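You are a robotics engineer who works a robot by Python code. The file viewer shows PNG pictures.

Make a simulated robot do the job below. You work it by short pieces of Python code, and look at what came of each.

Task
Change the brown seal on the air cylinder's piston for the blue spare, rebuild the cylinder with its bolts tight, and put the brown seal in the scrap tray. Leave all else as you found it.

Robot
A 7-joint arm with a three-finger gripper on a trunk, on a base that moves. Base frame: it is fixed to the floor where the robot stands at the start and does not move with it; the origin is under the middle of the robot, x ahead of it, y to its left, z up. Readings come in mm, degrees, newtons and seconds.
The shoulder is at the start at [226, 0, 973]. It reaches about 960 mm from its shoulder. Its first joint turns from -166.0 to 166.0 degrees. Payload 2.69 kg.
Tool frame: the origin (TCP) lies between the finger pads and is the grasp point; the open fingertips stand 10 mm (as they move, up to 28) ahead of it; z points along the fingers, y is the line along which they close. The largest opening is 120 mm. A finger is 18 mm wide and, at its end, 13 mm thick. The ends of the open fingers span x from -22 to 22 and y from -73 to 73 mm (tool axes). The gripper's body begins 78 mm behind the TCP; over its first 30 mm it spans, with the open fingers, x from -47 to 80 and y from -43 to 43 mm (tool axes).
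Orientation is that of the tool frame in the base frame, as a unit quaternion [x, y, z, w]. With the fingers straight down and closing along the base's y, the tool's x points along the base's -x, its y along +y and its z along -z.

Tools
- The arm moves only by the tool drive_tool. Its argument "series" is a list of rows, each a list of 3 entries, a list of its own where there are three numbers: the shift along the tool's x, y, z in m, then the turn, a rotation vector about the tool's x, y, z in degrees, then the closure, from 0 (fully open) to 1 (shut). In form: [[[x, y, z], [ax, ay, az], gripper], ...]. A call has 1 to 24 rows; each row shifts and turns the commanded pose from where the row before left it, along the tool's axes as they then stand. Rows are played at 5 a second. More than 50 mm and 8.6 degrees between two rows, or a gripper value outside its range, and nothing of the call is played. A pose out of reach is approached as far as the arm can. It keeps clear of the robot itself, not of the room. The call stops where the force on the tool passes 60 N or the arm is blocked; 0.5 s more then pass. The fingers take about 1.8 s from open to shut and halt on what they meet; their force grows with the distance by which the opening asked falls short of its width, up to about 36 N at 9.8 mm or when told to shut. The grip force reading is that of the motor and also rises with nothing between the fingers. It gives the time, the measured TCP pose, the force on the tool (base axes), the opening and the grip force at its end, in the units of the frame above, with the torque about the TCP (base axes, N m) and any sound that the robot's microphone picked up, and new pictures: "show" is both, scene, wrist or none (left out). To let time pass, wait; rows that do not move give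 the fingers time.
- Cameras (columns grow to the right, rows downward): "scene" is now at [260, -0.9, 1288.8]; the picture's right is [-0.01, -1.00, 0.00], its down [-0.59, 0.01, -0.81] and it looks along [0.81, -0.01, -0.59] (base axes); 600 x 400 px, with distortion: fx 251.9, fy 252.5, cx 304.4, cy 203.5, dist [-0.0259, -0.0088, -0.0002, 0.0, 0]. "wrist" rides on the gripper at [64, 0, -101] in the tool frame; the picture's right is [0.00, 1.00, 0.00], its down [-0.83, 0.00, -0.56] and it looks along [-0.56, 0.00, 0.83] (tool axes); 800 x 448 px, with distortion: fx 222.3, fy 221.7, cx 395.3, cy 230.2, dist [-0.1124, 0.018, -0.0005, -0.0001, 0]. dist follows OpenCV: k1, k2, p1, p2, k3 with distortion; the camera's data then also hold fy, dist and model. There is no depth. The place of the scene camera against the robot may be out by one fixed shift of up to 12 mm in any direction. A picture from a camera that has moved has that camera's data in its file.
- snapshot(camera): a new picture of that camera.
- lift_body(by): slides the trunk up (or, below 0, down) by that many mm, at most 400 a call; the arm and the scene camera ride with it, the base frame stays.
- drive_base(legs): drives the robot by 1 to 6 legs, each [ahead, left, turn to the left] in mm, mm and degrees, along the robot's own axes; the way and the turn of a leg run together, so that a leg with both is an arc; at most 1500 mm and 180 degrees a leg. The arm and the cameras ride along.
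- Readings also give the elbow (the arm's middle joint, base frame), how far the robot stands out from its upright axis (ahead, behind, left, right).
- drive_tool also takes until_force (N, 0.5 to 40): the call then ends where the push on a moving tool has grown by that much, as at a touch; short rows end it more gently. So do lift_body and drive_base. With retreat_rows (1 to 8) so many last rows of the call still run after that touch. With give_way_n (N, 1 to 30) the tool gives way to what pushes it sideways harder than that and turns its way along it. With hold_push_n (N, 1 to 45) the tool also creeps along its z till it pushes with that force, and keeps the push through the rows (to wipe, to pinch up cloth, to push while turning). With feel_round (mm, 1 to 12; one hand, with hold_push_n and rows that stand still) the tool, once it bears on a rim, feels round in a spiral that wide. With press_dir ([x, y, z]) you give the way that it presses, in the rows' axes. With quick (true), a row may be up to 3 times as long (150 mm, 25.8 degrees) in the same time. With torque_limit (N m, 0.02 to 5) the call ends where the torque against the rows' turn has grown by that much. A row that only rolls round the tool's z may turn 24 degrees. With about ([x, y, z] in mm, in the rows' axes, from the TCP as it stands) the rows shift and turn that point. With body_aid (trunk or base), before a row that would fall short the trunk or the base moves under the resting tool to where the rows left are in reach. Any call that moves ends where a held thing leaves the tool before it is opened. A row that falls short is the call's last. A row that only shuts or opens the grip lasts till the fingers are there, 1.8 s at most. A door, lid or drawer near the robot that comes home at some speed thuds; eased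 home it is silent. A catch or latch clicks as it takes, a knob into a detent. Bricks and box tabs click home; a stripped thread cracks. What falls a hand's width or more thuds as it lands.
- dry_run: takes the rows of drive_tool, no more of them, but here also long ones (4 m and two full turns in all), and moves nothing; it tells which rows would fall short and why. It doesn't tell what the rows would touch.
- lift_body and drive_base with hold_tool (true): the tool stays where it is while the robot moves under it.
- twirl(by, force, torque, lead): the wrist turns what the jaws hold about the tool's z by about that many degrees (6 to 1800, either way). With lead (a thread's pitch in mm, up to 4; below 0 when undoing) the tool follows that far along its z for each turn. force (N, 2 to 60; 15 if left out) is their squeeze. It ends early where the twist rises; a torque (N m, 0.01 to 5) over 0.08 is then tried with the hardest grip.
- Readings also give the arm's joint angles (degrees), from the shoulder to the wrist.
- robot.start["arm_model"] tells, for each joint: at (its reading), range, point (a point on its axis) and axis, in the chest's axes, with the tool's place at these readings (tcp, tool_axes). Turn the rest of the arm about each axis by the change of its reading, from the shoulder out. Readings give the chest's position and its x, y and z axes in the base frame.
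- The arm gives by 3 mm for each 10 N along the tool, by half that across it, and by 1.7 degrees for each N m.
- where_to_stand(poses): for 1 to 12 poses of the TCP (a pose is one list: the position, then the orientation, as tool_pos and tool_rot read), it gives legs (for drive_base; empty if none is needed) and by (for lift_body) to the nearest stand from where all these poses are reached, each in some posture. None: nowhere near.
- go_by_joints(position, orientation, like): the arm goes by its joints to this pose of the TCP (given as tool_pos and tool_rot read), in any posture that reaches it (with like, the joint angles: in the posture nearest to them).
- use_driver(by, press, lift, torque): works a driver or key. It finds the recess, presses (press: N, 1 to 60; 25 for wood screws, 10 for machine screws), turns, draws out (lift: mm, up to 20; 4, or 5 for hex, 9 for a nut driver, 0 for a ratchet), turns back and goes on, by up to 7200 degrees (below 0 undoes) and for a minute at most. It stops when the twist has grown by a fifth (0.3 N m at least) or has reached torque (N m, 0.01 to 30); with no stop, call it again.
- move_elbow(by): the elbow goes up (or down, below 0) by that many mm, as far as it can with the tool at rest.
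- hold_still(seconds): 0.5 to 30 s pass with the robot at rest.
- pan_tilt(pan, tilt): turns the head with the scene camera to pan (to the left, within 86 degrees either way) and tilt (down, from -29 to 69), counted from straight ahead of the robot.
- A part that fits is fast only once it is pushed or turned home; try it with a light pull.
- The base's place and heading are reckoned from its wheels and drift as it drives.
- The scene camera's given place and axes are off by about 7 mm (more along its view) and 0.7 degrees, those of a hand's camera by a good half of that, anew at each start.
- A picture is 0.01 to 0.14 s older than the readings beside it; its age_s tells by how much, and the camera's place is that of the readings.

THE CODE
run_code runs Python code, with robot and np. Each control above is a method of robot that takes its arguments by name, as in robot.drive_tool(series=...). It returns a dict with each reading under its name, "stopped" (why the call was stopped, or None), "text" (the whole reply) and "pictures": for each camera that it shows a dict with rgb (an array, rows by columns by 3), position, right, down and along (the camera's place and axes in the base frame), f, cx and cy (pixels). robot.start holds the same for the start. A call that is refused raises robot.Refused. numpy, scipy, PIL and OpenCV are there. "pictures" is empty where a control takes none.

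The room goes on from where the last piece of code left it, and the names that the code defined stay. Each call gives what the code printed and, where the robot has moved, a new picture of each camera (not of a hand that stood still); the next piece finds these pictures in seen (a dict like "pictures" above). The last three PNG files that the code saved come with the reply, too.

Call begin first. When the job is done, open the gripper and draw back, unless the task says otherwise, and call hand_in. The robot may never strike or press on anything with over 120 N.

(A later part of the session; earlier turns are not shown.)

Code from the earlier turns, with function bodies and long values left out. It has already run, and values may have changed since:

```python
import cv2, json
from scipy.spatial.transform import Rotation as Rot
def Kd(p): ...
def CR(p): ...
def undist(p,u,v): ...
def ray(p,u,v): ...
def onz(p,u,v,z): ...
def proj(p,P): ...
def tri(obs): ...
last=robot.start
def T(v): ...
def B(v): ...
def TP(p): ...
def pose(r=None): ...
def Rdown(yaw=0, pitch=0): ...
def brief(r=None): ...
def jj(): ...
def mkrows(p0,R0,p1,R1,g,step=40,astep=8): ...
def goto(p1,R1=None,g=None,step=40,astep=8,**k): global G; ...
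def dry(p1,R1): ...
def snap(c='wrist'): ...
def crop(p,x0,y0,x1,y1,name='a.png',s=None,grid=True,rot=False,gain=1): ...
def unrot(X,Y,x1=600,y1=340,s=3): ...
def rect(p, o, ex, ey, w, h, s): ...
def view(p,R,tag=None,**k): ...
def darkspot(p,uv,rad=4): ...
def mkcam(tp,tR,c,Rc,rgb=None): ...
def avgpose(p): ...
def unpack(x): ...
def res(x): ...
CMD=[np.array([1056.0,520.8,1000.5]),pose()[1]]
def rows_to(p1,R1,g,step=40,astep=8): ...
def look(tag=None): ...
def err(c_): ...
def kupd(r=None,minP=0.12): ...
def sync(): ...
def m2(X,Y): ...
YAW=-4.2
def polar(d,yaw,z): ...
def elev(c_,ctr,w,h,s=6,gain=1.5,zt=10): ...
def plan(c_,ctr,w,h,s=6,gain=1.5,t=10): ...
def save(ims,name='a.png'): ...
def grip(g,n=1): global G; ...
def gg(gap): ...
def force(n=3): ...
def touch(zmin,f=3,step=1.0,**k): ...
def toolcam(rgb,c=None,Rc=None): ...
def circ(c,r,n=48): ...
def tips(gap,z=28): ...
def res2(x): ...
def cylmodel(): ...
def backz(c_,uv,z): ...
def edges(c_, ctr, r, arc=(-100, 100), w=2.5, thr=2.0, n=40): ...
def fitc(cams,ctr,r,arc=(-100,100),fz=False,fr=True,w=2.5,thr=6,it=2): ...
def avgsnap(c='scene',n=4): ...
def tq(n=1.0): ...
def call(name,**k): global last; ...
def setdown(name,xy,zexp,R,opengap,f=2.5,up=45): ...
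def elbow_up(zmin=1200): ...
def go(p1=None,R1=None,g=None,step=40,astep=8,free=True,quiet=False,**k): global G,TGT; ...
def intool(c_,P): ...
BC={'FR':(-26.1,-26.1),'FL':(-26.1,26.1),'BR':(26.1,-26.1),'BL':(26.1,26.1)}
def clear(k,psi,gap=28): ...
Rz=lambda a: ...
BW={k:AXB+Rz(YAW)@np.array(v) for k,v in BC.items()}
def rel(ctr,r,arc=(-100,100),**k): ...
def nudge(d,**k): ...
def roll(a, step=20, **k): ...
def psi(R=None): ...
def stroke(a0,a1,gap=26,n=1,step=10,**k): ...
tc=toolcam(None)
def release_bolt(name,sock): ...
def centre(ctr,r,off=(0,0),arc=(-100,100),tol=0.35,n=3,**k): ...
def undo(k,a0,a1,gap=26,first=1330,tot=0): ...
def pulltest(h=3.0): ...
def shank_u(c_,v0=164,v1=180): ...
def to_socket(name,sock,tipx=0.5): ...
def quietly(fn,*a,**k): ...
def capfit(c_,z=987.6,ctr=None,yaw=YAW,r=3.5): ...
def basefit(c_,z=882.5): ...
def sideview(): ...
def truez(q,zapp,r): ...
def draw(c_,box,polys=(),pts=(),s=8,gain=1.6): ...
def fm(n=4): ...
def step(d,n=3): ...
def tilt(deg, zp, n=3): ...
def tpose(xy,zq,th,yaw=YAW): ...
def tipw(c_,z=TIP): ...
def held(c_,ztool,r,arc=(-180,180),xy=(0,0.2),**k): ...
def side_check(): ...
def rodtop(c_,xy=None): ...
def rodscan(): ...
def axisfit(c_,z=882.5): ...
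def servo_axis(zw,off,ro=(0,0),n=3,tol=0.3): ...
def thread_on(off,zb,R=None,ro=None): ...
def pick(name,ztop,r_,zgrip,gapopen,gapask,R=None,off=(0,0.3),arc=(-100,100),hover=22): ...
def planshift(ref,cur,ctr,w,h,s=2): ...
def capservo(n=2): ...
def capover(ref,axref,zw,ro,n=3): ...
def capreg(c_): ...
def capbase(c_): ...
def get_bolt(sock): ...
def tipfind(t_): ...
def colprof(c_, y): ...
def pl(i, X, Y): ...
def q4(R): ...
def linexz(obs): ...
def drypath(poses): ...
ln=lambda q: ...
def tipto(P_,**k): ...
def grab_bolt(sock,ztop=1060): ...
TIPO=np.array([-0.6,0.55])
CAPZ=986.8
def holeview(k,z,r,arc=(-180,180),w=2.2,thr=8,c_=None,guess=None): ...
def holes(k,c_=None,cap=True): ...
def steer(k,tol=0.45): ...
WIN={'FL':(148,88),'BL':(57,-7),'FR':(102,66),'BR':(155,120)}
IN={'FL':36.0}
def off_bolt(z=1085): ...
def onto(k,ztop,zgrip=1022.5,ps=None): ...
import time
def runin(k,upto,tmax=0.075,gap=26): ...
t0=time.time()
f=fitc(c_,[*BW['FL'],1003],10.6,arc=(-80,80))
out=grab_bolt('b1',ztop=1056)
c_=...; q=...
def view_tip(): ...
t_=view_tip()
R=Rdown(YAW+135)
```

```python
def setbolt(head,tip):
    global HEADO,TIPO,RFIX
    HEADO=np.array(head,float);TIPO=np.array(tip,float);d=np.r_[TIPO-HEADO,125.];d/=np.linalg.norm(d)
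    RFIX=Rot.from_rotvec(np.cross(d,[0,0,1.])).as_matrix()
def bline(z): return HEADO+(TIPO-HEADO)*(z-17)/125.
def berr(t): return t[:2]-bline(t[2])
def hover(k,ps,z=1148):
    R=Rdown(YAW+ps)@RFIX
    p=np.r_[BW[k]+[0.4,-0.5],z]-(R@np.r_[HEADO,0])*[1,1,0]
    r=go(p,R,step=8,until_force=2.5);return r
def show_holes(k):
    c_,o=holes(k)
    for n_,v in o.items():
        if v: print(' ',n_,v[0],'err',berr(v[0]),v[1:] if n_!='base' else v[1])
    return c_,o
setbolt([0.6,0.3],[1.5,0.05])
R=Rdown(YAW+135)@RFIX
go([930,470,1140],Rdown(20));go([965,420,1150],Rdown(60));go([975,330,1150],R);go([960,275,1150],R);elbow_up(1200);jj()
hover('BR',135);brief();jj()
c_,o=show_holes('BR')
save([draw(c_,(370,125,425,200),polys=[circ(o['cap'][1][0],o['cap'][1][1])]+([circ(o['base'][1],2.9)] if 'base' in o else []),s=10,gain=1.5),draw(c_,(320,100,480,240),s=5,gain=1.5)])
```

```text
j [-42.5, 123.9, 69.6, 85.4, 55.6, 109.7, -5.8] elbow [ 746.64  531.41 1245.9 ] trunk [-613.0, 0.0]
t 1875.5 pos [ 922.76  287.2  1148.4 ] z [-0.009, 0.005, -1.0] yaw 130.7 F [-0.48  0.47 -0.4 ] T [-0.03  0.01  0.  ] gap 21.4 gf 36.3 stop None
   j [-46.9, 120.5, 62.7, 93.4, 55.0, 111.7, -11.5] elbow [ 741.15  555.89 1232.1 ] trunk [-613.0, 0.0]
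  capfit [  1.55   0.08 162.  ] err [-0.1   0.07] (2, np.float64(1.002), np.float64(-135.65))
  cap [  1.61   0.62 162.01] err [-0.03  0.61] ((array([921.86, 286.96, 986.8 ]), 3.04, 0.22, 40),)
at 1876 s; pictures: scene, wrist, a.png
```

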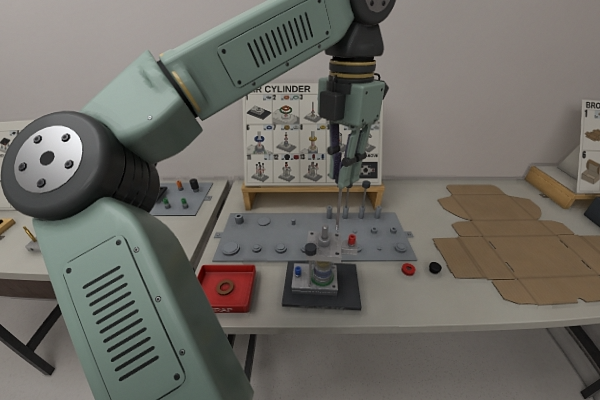

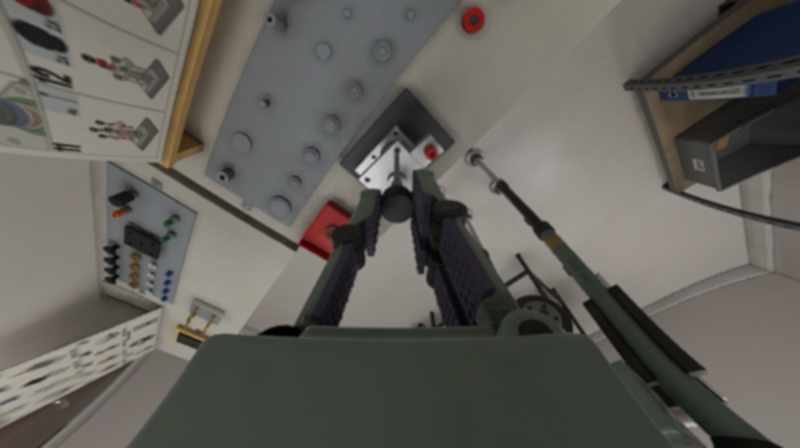

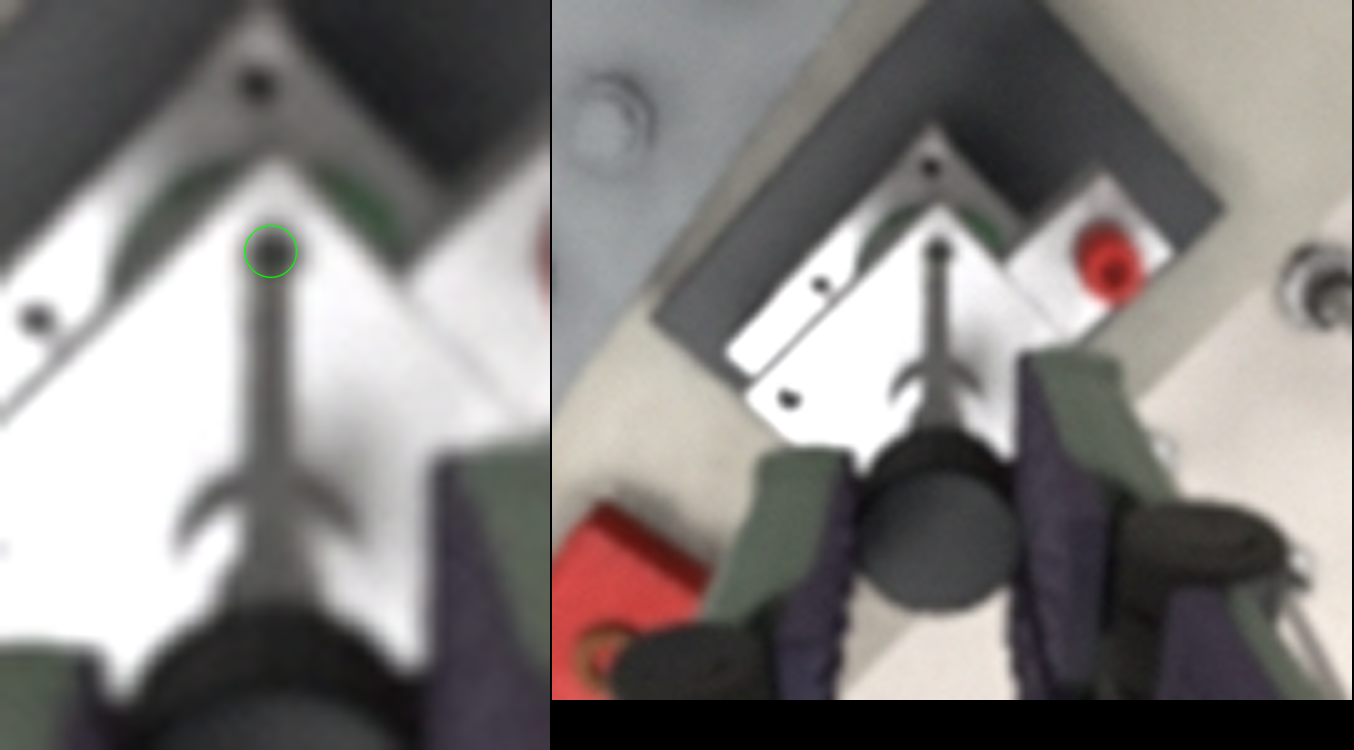

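```python
def spot(c_,uv,rad=3):
    g=cv2.GaussianBlur(c_['rgb'].astype(np.float32).mean(2),(0,0),0.6)
    u,v=int(round(uv[0])),int(round(uv[1]));w=g[v-rad:v+rad+1,u-rad:u+rad+1];iy,ix=np.unravel_index(w.argmin(),w.shape);u+=ix-rad;v+=iy-rad
    w=g[v-3:v+4,u-3:u+4];lo=w[3,3];hi=np.percentile(w,80);ww=np.maximum(lo+0.55*(hi-lo)-w,0);yy,xx=np.mgrid[v-3:v+4,u-3:u+4]
    return np.array([(ww*xx).sum(),(ww*yy).sum()])/ww.sum()
def holes(k,c_=None,cap=True):
    c_=look() if c_ is None else c_;o={}
    if cap:
        try:
            cf=capfit(c_,z=CAPZ,ctr=np.array([898.1,313.8]));P=np.r_[cf['c']+Rz(cf['yaw'])@np.array(BC[k]),CAPZ];o['capfit']=(intool(c_,P),cf['n'],cf['scale'],cf['yaw'])
        except Exception as e: o['capfit']=None
        f=fitc(c_,[*BW[k],CAPZ],3.3,arc=(-180,180),w=2.2,thr=6,it=3);o['cap']=(intool(c_,f[0]),f)
    d=spot(c_,proj(c_,[*BW[k],882.5])[0]);P=onz(c_,d[0],d[1],882.2);o['base']=(intool(c_,P),P)
    return c_,o
for i in range(2): c_,o=show_holes('BR')
for k in ['BL']:
    d=spot(c_,proj(c_,[*BW[k],882.5])[0]);print(k,'base',onz(c_,*d,882.2));d=spot(c_,proj(c_,[*BW[k],CAPZ])[0]);print('cap',onz(c_,*d,CAPZ-0.3))
print(c_['tR'][:,2],CMD[1][:,2])
save([draw(c_,(360,125,425,185),polys=[circ(o['cap'][1][0],o['cap'][1][1]),circ(o['base'][1],2.9)],s=12,gain=1.0)])
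```

```text
capfit [  1.46   0.59 162.1 ] err [-0.18  0.58] (2, np.float64(1.003), np.float64(-5.09))
  cap [  1.62   0.57 162.1 ] err [-0.02  0.56] ((array([921.93, 286.98, 986.8 ]), 3.08, 0.22, 40),)
  base [  2.42  -1.11 266.69] err [ 0.03 -0.91] [922.78 287.98 882.2 ]
  capfit [  1.48   0.57 162.1 ] err [-0.17  0.56] (2, np.float64(1.003), np.float64(-5.05))
  cap [  1.61   0.59 162.1 ] err [-0.04  0.58] ((array([921.86, 286.97, 986.8 ]), 3.08, 0.19, 40),)
  base [  2.39  -1.08 266.69] err [-0.01 -0.88] [922.69 287.98 882.2 ]
BL base [924.93 340.47 882.2 ]
cap [926.07 339.67 986.5 ]
[-0.01  0.   -1.  ] [-0.01  0.   -1.  ]
at 1877 s; pictures: scene, wrist, a.png
```

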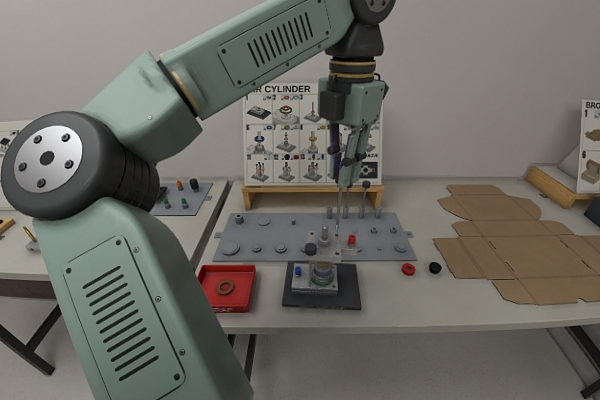

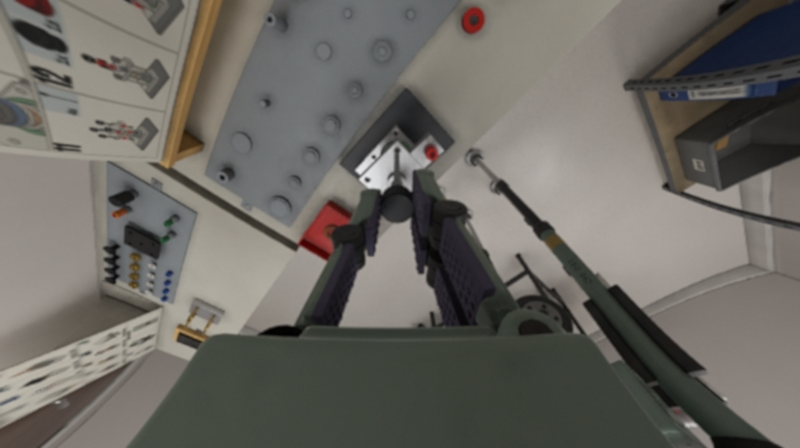

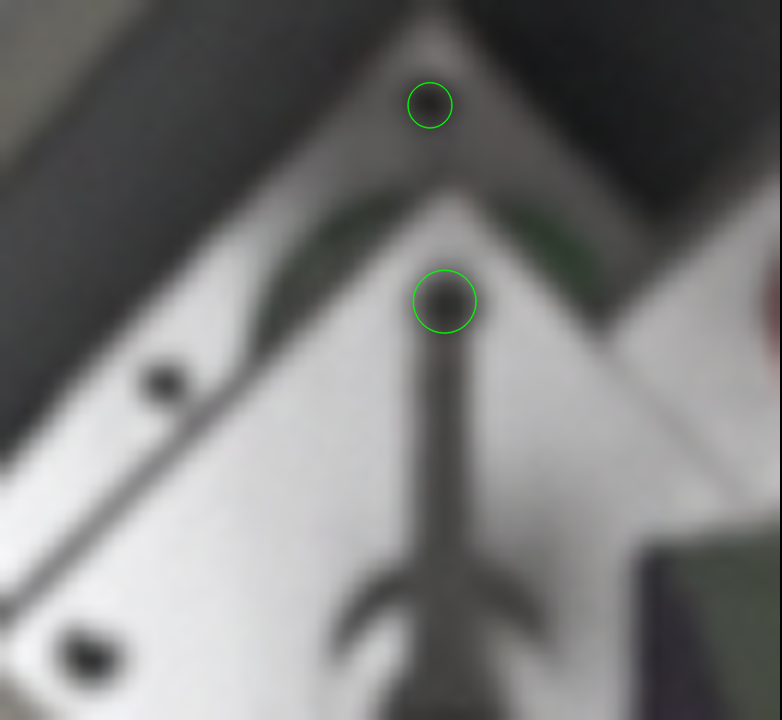

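```python
def steer(k,tol=0.45,gain=0.7,lim=0.7):
    c_,o=holes(k,cap=False)
    e=berr(o['base'][0]);F,M=fm(3);print('  z %.0f'%c_['tp'][2],'hole',o['base'][0],'e',e,F,M)
    if tol<np.linalg.norm(e)<3: nudge((CMD[1]@np.r_[np.clip(gain*e,-lim,lim),0])[:2])
    return c_,o
r=nudge([0,0,-8],step=2,until_force=2);c_,o=show_holes('BR')
r=nudge([0,0,-22],step=1.5,until_force=2.2);brief()
if not r['stopped']:
  for z in [1102,1086,1072,1060]:
    c_,o=steer('BR')
    r=nudge([0,0,z-CMD[0][2]],step=2.5,until_force=2.5)
    if r['stopped']: brief();break
  c_,o=steer('BR');jj()
c_=look()
save([draw(c_,(370,125,425,200),polys=[circ(o['base'][1],2.9)] if o else [],s=10,gain=1.5),draw(c_,(320,100,480,240),s=5,gain=1.3)])
```

```text
code59:9: RuntimeWarning: invalid value encountered in scalar divide
  ang=np.degrees(np.arctan2((mc[:,0]*pc[:,1]-mc[:,1]*pc[:,0]).sum(),(mc*pc).sum()));sc=np.linalg.norm(pc)/np.linalg.norm(mc)
  capfit [  5.21  -3.15 153.55] err [ 3.62 -3.18] (1, np.float64(nan), np.float64(0.0))
  cap [  1.4    0.02 153.61] err [-0.18 -0.01] ((array([921.15, 287.7 , 986.8 ]), 3.49, 0.27, 37),)
  base [  3.15  -1.81 258.19] err [ 0.81 -1.63] [922.6  288.07 882.2 ]
t 1882.1 pos [ 922.22  285.73 1117.4 ] z [-0.007, 0.004, -1.0] yaw 130.7 F [ 0.75  0.27 -0.5 ] T [-0.01 -0.   -0.01] gap 21.4 gf 35.7 stop None
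  z 1118 hole [  2.24  -1.76 235.53] e [ 0.06 -1.62] [-0.16  0.16  0.  ] [0.03 0.01 0.01]
  z 1102 hole [  2.87  -0.86 219.87] e [ 0.81 -0.75] [ 0.48 -0.15 -1.  ] [-0.05  0.03  0.  ]
  z 1085 hole [  1.85  -0.4  203.04] e [-0.09 -0.33] [-0.23  0.34 -1.5 ] [-0.02  0.    0.02]
  z 1071 hole [  2.21  -0.56 189.09] e [ 0.38 -0.52] [-0.66 -0.23 -0.2 ] [ 0.02  0.02 -0.03]
  z 1060 hole [  1.03   0.2  177.85] e [-0.72  0.22] [-0.75 -0.58 -0.6 ] [0.02 0.03 0.  ]
   j [-49.5, 114.0, 67.7, 105.0, 60.0, 103.7, -14.6] elbow [ 743.38  584.05 1194.5 ] trunk [-613.0, 0.0]
at 1897 s; pictures: scene, wrist, a.png
```

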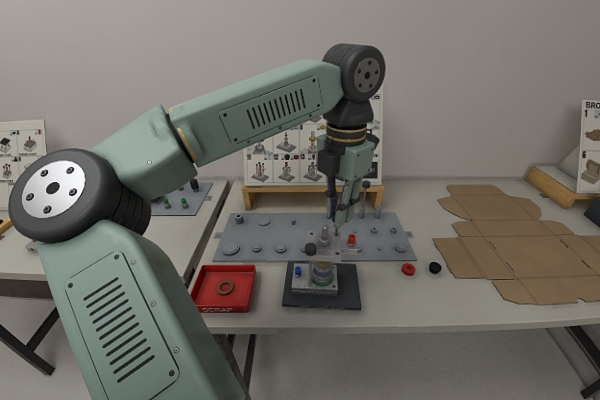

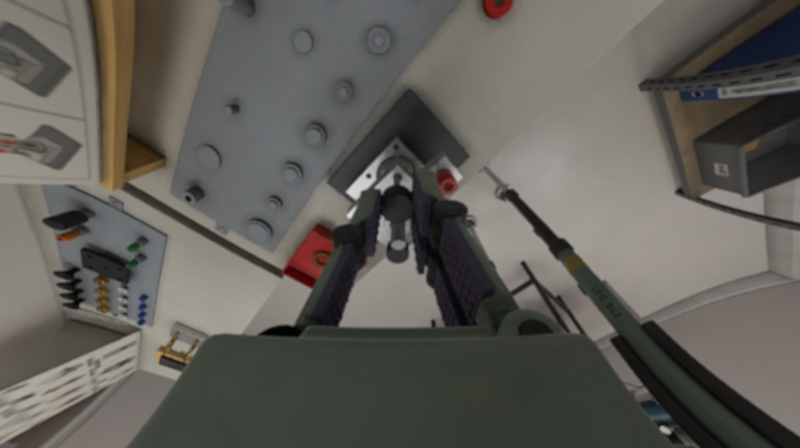

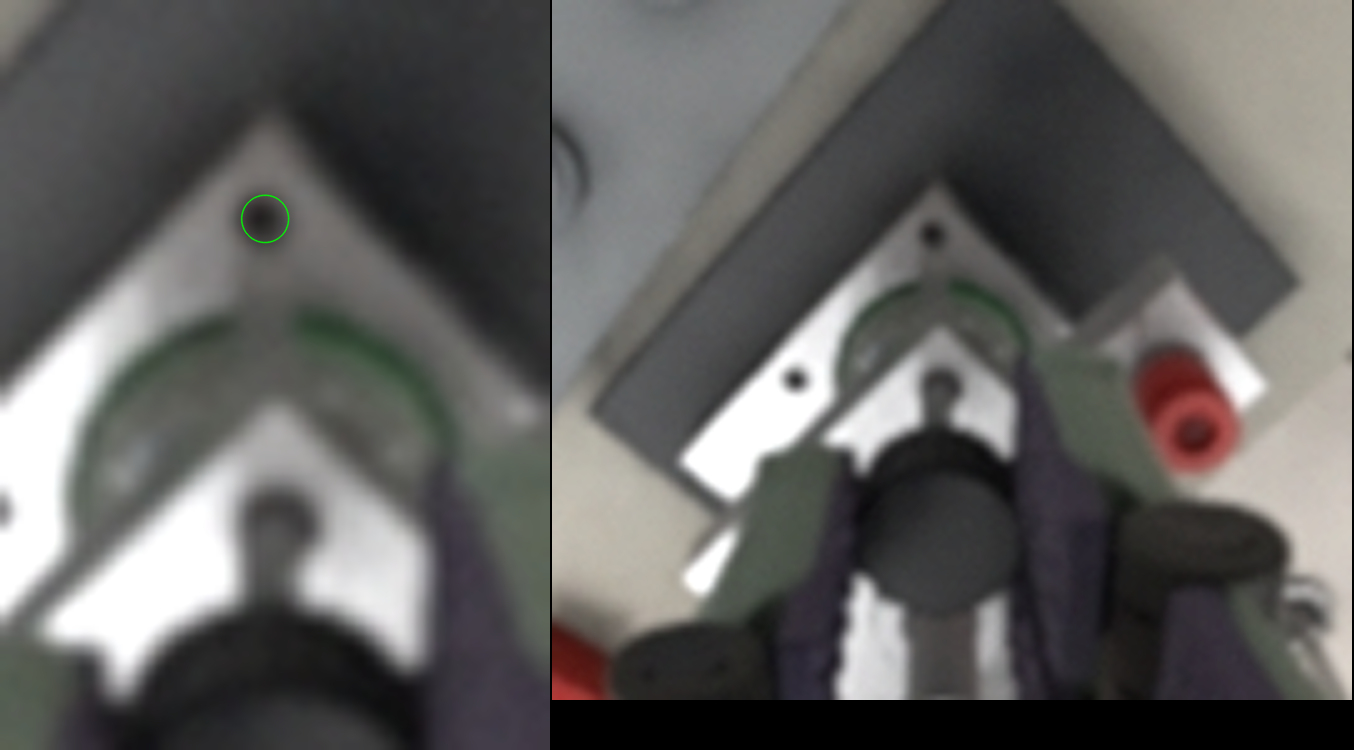

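```python
def land():
    r=nudge([0,0,1031-CMD[0][2]],step=2,until_force=2.5);brief()
    if r['stopped']: return False
    for i in range(14):
        F,M,p=step([0,0,-1.0]);print(F,M,p)
        if F[2]>1.8 or np.linalg.norm(F)>4.5: break
    return True
land()
c_=look();print(c_['tp'],CMD[0]);jj()
save([draw(c_,(370,125,425,200),s=10,gain=1.5),draw(c_,(320,100,480,240),s=5,gain=1.3)])
```

```text
t 1900.1 pos [ 923.09  288.37 1031.5 ] z [-0.01, 0.003, -1.0] yaw 130.6 F [ 0.08 -1.14 -0.6 ] T [-0.02 -0.01  0.02] gap 20.8 gf 36.2 stop None
[-0.12 -0.26 -0.7 ] [-0.01 -0.01 -0.02] [ 923.11  287.11 1030.  ]
[-0.78 -0.49 -0.3 ] [-0.01 -0.    0.01] [ 922.6   287.04 1029.6 ]
[-0.29  0.22 -1.4 ] [-0.02 -0.02  0.01] [ 923.13  287.96 1028.3 ]
[-0.24 -0.83 -1.4 ] [-0.01  0.01 -0.02] [ 923.13  287.96 1028.3 ]
[ 0.64 -0.62 -1.2 ] [-0.02 -0.02  0.03] [ 922.84  287.86 1026.3 ]
[ 0.71 -2.3  -0.2 ] [-0.   -0.02 -0.03] [ 921.76  286.74 1025.2 ]
[ 0.44 -3.34 -1.2 ] [-0.03  0.01 -0.02] [ 921.85  286.77 1025.1 ]
[ 1.04 -3.24  1.8 ] [-0.08 -0.02  0.03] [ 923.22  286.51 1022.7 ]
[ 1.1  -2.79  2.3 ] [-0.09 -0.01  0.03] [ 923.22  286.51 1022.7 ]
[ 923.2   286.92 1023.6 ] [ 923.19  287.34 1022.  ]
   j [-50.1, 111.4, 70.4, 108.8, 62.6, 100.5, -15.6] elbow [ 749.15  590.23 1181.5 ] trunk [-613.0, 0.0]
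at 1909 s; pictures: scene, wrist, a.png
```

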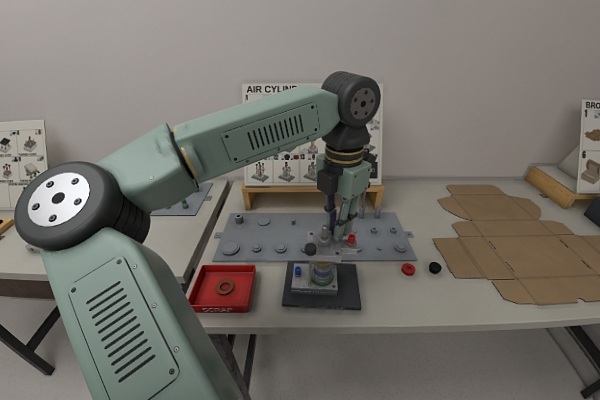

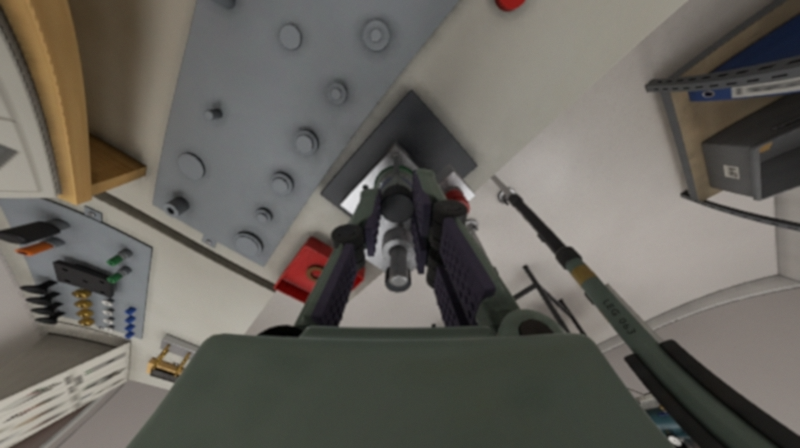

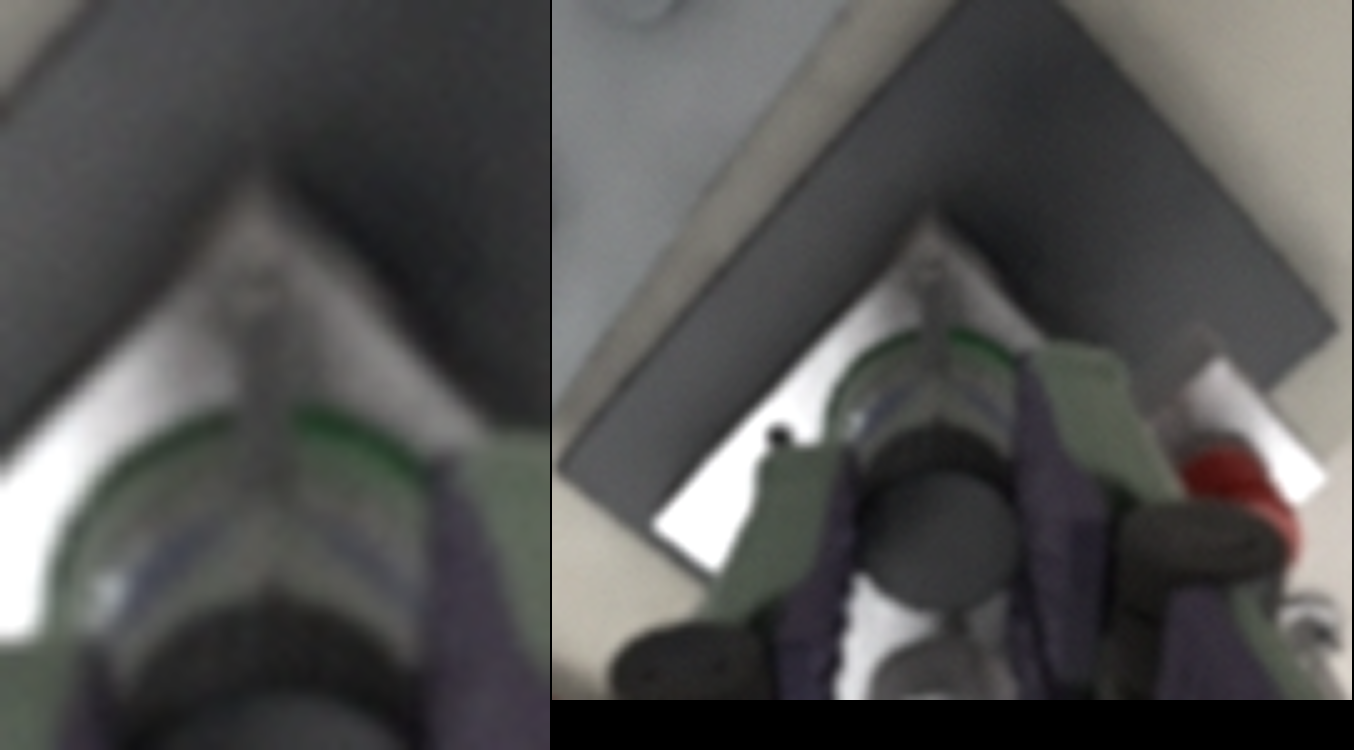

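```python
def start_thread(k,a):
    F,M=fm(4);step(np.r_[np.clip(0.27*F[:2],-1,1),0]);print(fm(3))
    r=roll(-a,step=5);IN[k]=a;F,M=fm(3);print(psi(),F,M,pose()[0])
    return np.linalg.norm(F)<8
def recentre(k,ztop):
    grip(gg(26));go(np.r_[CMD[0][:2],1022.5],Rdown(YAW+psi()),free=False,step=2)
    roll(np.mean(WIN[k])-psi())
    return centre([*CMD[0][:2],ztop],10.6,off=(0,0.3),n=3,arc=(-80,80))
if start_thread('BR',15):
    c_,f,t=recentre('BR',1006.2)
    ok=runin('BR',380)
    if ok: print('pull',pulltest(2.0))
brief();jj()
```

```text
(array([-0.01,  0.32,  4.8 ]), array([-0.09, -0.  ,  0.01]))
119.98893315011014 [ 1.04 -1.75  2.6 ] [-0.02  0.02  0.04] [ 923.28  286.32 1022.7 ]
  centre (array([ 921.79,  287.86, 1006.2 ]), 10.4, 0.1, 39) tool [-0.33  0.41 17.07]
[(50, 0.03, -0.6, 3.0, 21.4), (85, 0.02, 0.6, 4.0, 20.8), (120, 0.04, 0.0, 4.8, 20.7), (155, 0.03, 0.5, 3.7, 21.2), (190, 0.0, 0.4, 0.6, 21.3), (225, 0.03, -0.3, 3.4, 21.3), (260, 0.02, 0.5, 0.4, 21.2), (295, 0.0, -0.3, 0.8, 20.8), (330, -0.02, -2.8, 2.0, 21.1), (365, -0.03, -0.3, 0.7, 21.1)]
pull -9.6
t 1952.5 pos [ 923.38  287.84 1022.3 ] z [-0.002, -0.004, -1.0] yaw 116.1 F [-1.07 -1.76 -4.1 ] T [-0.02  0.02  0.  ] gap 21.1 gf 35.9 stop None
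   j [-49.2, 108.6, 68.6, 109.2, 64.6, 102.7, -2.4] elbow [ 750.56  594.02 1165.8 ] trunk [-613.0, 0.0]
at 1953 s; pictures: scene, wrist
```

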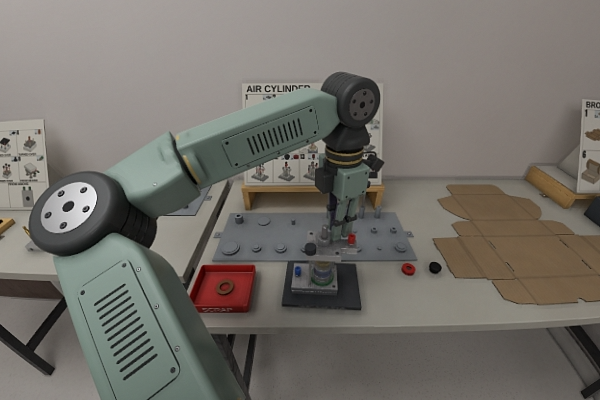

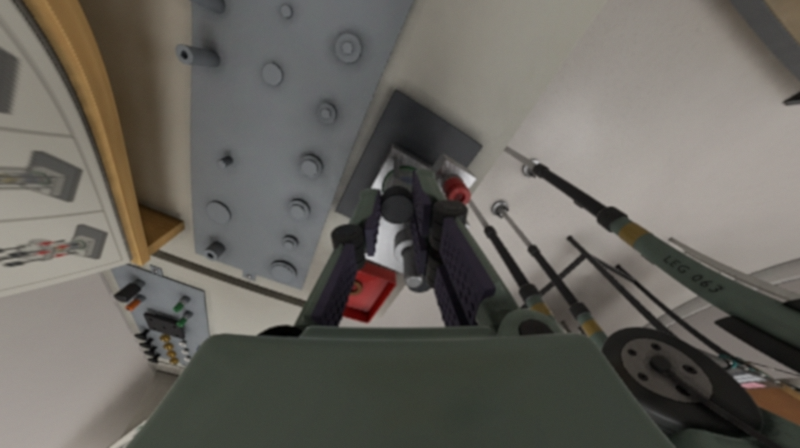

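```python
t0=time.time()
ok=runin('BR',1245)
grip(gg(26));roll(137-psi());c_=look();f=fitc(c_,[*BW['BR'],1003],10.6,arc=(-80,80));print(f,intool(c_,f[0]),IN)
print(time.time()-t0);brief();jj()
q=avgsnap('scene',4)
save([draw(c_,(340,125,455,260),s=6,gain=1.5),cv2.resize(np.clip(q['rgb'][215:300,285:365]*1.3,0,255).astype(np.uint8),None,fx=9,fy=9,interpolation=cv2.INTER_CUBIC)])
```

```text
[(400, 0.03, 1.2, 0.4, 21.4), (435, 0.01, 0.3, 0.4, 20.8), (470, 0.0, -0.5, 2.9, 21.2), (505, 0.0, 0.0, 1.0, 20.8), (540, 0.03, -0.2, 0.3, 20.6), (575, 0.04, 0.6, 1.2, 21.2), (610, 0.01, 1.1, 1.3, 20.9), (645, 0.04, 0.2, 0.4, 21.5), (680, -0.01, 0.0, 0.9, 20.8), (715, 0.05, 0.8, 1.5, 20.8), (750, 0.02, -0.8, 0.6, 20.9), (785, 0.04, 0.7, 0.3, 21.3), (820, 0.04, 0.7, 0.3, 21.1), (855, 0.05, 0.3, 0.6, 21.2), (890, 0.04, -0.2, 0.4, 20.6), (925, 0.02, 1.8, 2.7, 20.5), (960, -0.01, 0.0, 2.8, 21.2), (995, 0.02, 0.0, 0.6, 21.1), (1030, -0.01, 1.0, 0.3, 21.1), (1065, 0.03, -0.4, 0.6, 21.2), (1100, 0.03, 2.7, 1.2, 20.8), (1135, 0.04, -0.2, 0.8, 20.8), (1170, 0.03, -0.6, 1.1, 21.5), (1205, 0.04, -0.2, 1.2, 21.2), (1240, 0.0, -0.2, 1.7, 21.1)]
(array([ 923.32,  286.47, 1003.  ]), 10.31, 0.08, 37) [-0.51  0.24 19.83] {'FL': np.float64(1236.0), 'BR': np.float64(1240.0)}
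162.39952754974365
t 2041.9 pos [ 924.71  286.19 1022.7 ] z [-0.004, 0.001, -1.0] yaw 132.9 F [ 0.34  0.23 -1.1 ] T [-0.01 -0.04  0.  ] gap 25.9 gf 0.1 stop None
   j [-49.7, 110.2, 69.8, 109.1, 63.7, 101.3, -18.5] elbow [ 750.49  593.03 1170.9 ] trunk [-614.0, 0.0]
at 2042 s; pictures: scene, wrist, a.png
```

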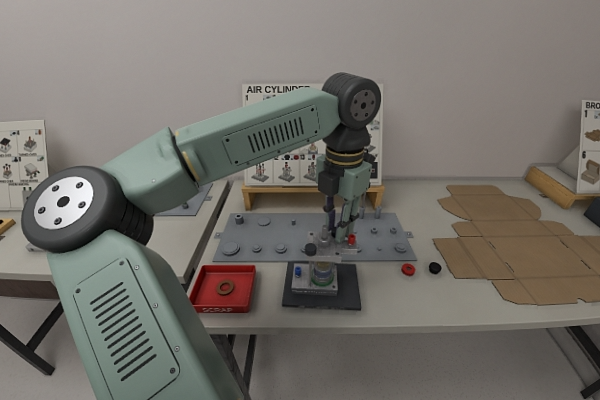

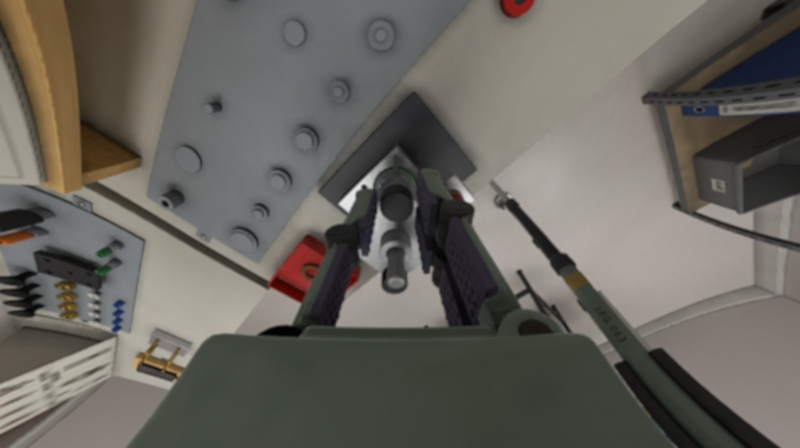

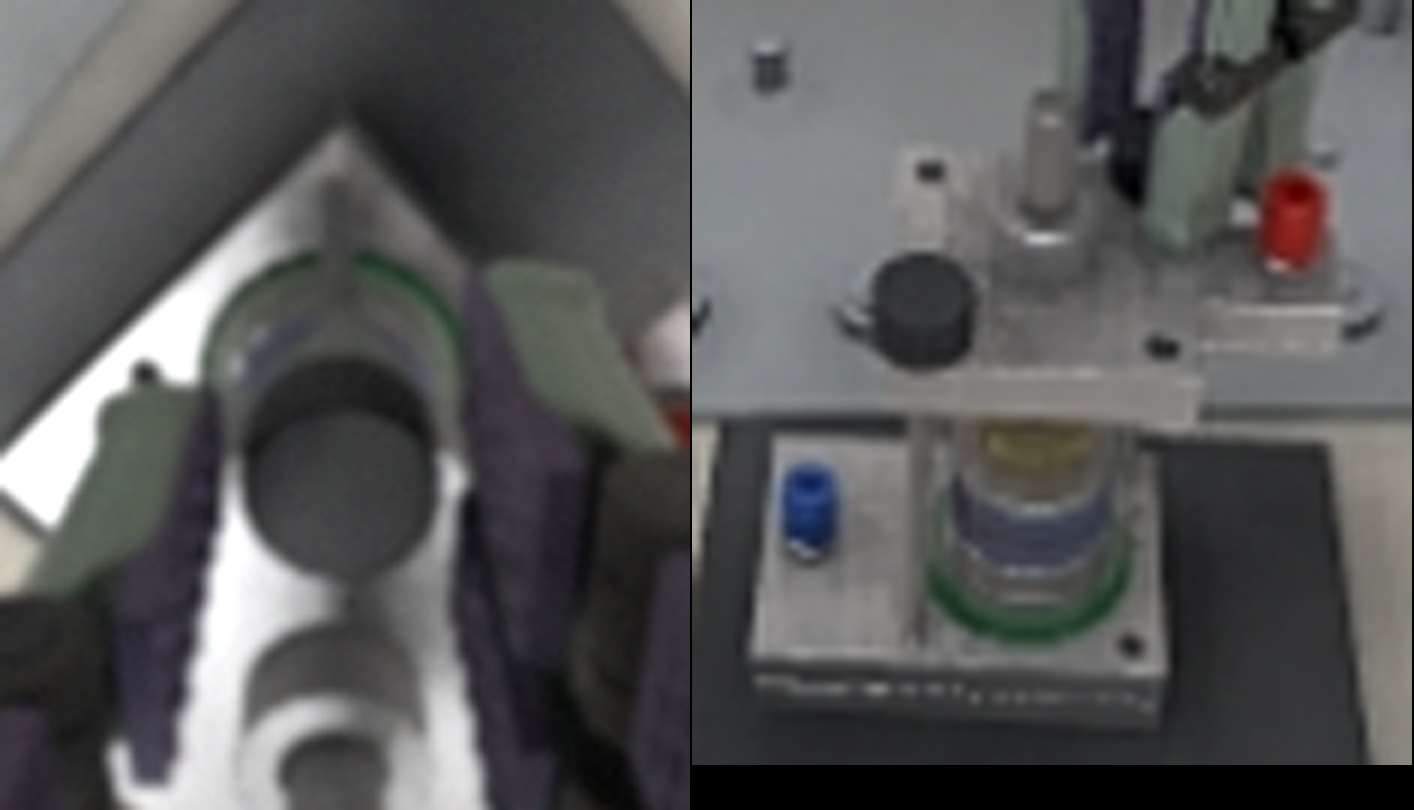

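```python
r=off_bolt(1085)
go([970,270,1090],Rdown(65));go([1030,240,1085],Rdown(0));jj()
out=grab_bolt('b3',ztop=1060);jj()
if out:
    c_,zg=out;print(zg,c_['tp']);ims=[draw(c_,(365,125,430,235),s=6,gain=1.7)]
    if c_['tp'][2]-zg>56:
        t_=view_tip()
        if t_: ims.append(draw(t_,(370,125,425,235),s=6,gain=1.5))
    save(ims);brief();jj()
```

```text
j [-29.3, 110.7, 70.8, 77.8, 72.3, 112.3, 124.5] elbow [ 817.21  493.6  1176.2 ] trunk [-614.0, 0.0]
head [array([1148.68,  225.78,  981.5 ]), array([1147.78,  225.93,  981.5 ])] (10.61, 0.08, 40) lean deg [ 1.46 -0.09]
  centre (array([1148.9,  226.4,  981.5]), 10.55, 0.07, 40) tool [-0.69 -0.17 18.47]
  centre (array([1147.94,  226.76,  981.5 ]), 10.63, 0.08, 40) tool [ 0.82 -0.21 18.11]
grip 21.3 [-0.38 -0.13  0.9 ] [-0.03 -0.   -0.02]
t 2063.6 pos [1149.93  225.06 1061.2 ] z [-0.025, 0.002, -1.0] yaw 0.2 F [ 1.28 -0.61 -0.8 ] T [-0.01  0.04 -0.01] gap 21.3 gf 35.5 stop None
   j [-6.9, 110.1, 82.5, 35.0, 83.5, 111.8, 149.3] elbow [ 849.86  363.33 1166.7 ] trunk [-614.0, 0.0]
1000.0 [1149.96  224.97 1060.66]
tip px 396.16368767638755 153.16489361702128 tool [  0.23   0.11 141.5 ] head [-0.4  -0.03 17.  ]
t 2070.4 pos [ 881.74  494.71 1100.4 ] z [-0.002, -0.002, -1.0] yaw 0.2 F [ 1.3  -0.07 -1.2 ] T [ 0.02 -0.03  0.01] gap 21.3 gf 35.8 stop None
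   j [-78.0, 111.1, 58.7, 104.5, 59.4, 112.2, 141.3] elbow [ 607.17  675.42 1178.7 ] trunk [-614.0, 0.0]
at 2070 s; pictures: scene, wrist, a.png
```

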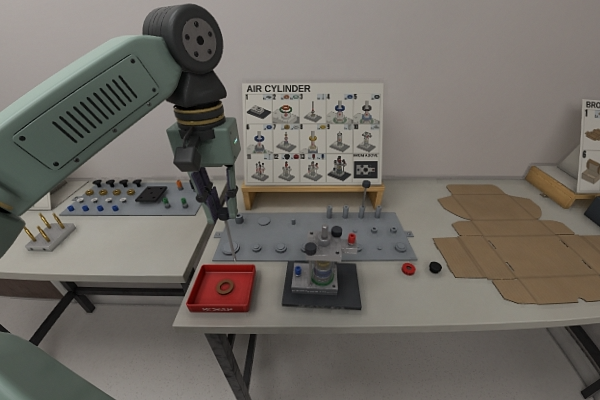

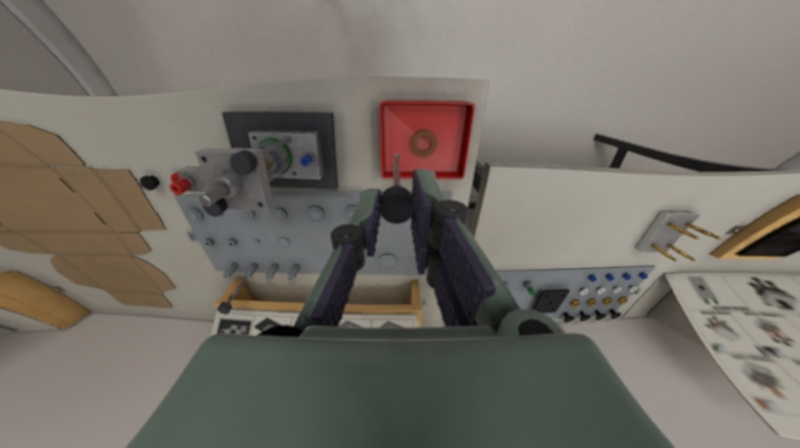

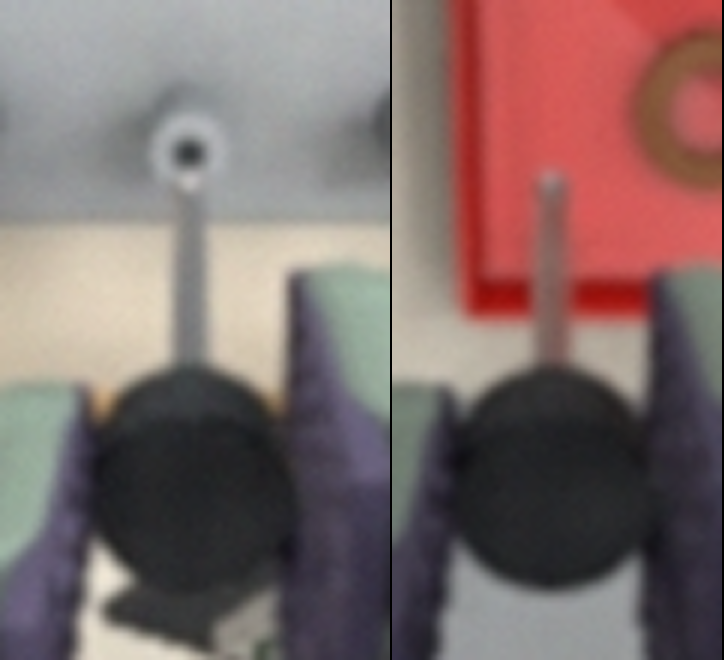

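```python
setbolt([0.0,0.1],[0.1,0.1])
R=Rdown(YAW+225)@RFIX
go([910,470,1130],Rdown(110));go([940,420,1150],R);elbow_up(1200);go([950,365,1150],R);jj()
hover('BL',225);brief();jj()
import warnings;warnings.filterwarnings('ignore')
c_,o=show_holes('BL')
save([draw(c_,(370,125,425,200),polys=[circ(o['cap'][1][0],o['cap'][1][1]),circ(o['base'][1],2.9)],s=10,gain=1.3),draw(c_,(320,100,480,240),s=5,gain=1.3)])
```

```text
j [-55.7, 122.7, 66.3, 89.3, 55.3, 110.4, -87.6] elbow [ 702.8   584.21 1239.5 ] trunk [-614.0, 0.0]
t 2079.6 pos [ 926.01  336.72 1146.8 ] z [0.002, 0.001, -1.0] yaw -139.2 F [ 0.64 -0.3  -0.9 ] T [0.01 0.01 0.03] gap 21.3 gf 35.9 stop None
   j [-55.9, 122.8, 64.0, 94.4, 53.1, 109.1, -93.3] elbow [ 703.47  585.3  1243.7 ] trunk [-614.0, 0.0]
  capfit [ -0.03  -1.55 160.59] err [-0.14 -1.65] (1, np.float64(nan), np.float64(0.0))
  cap [  0.01  -1.49 160.59] err [-0.1  -1.59] ((array([925.28, 338.47, 986.8 ]), 3.09, 0.27, 40),)
  base [ -0.02  -1.45 265.19] err [-0.22 -1.55] [925.19 338.41 882.2 ]
at 2080 s; pictures: scene, wrist, a.png
```

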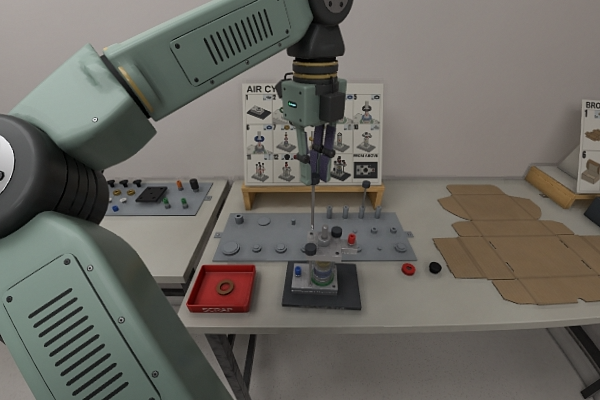

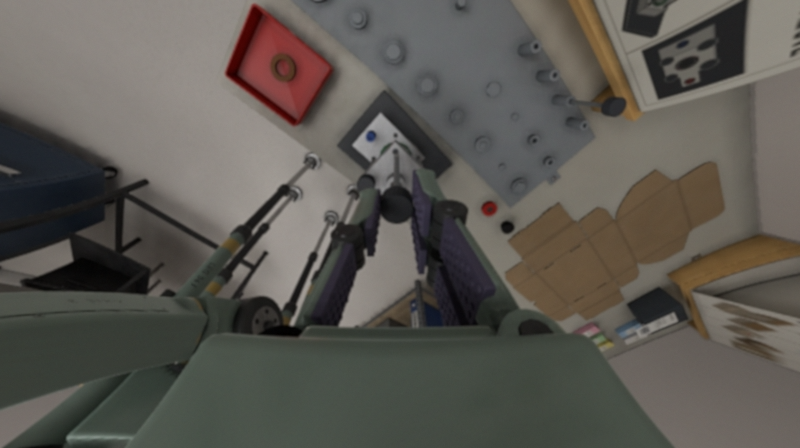

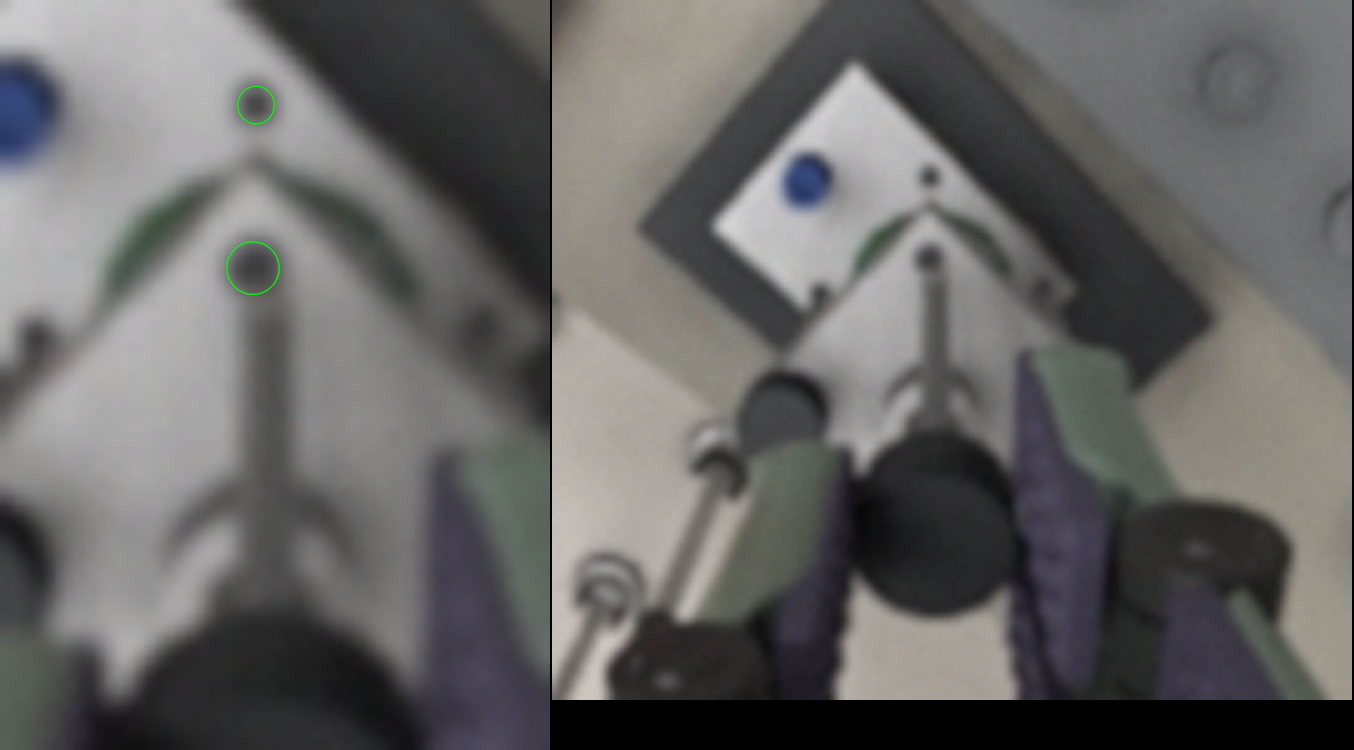

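```python
def thru(k,o):
    e=berr(o['cap'][0])*0.6+berr(o['base'][0])*0.4
    if np.linalg.norm(e)>3.5: print('far');return None
    if np.linalg.norm(e)>0.4: nudge((CMD[1]@np.r_[e,0])[:2])
    r=nudge([0,0,-7],step=2,until_force=2);c_,o=show_holes(k)
    e=berr(o['base'][0])
    if np.linalg.norm(e)>2.5: print('far');return None
    if np.linalg.norm(e)>0.6: nudge((CMD[1]@np.r_[0.7*e,0])[:2])
    r=nudge([0,0,-23],step=1.5,until_force=2.2);brief()
    if r['stopped']: return None
    for z in [1102,1086,1072,1060]:
        c_,o=steer(k)
        r=nudge([0,0,z-CMD[0][2]],step=2.5,until_force=2.5)
        if r['stopped']: brief();return None
    c_,o=steer(k);jj();return o
o=thru('BL',o)
c_=look()
save([draw(c_,(370,125,425,200),polys=[circ(o['base'][1],2.9)] if o else [],s=10,gain=1.5),draw(c_,(320,100,480,240),s=5,gain=1.3)])
```

```text
capfit [  0.3    0.37 153.29] err [0.19 0.27] (1, np.float64(nan), np.float64(0.0))
  cap [  0.87   0.68 153.29] err [0.76 0.58] ((array([925.66, 339.69, 986.8 ]), 2.64, 0.22, 40),)
  base [ -0.46   0.21 257.89] err [-0.66  0.11] [924.39 339.16 882.2 ]
t 2086.1 pos [ 924.77  339.04 1117.3 ] z [0.002, 0.001, -1.0] yaw -139.3 F [ 0.52 -0.56 -1.  ] T [ 0.01 -0.02 -0.03] gap 21.3 gf 36.0 stop None
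  z 1118 hole [ -0.08   0.   235.49] e [-0.25 -0.1 ] [-0.76  1.54 -0.8 ] [-0.02  0.02  0.  ]
  z 1101 hole [  0.04  -0.01 219.16] e [-0.12 -0.11] [-0.41 -0.04 -0.9 ] [-0.05  0.02 -0.02]
  z 1085 hole [  0.02   0.43 203.04] e [-0.13  0.33] [ 0.21  0.6  -0.1 ] [ 0.01  0.01 -0.01]
  z 1071 hole [ -0.1    0.52 188.99] e [-0.23  0.42] [ 0.32 -0.31 -1.4 ] [0.01 0.03 0.03]
  z 1059 hole [ -0.49   0.05 177.12] e [-0.62 -0.05] [-0.42  0.59  0.4 ] [-0.01  0.01 -0.01]
   j [-58.5, 117.0, 69.1, 106.1, 57.8, 100.4, -96.4] elbow [ 702.81  610.84 1209.5 ] trunk [-614.0, 0.0]
at 2100 s; pictures: scene, wrist, a.png
```

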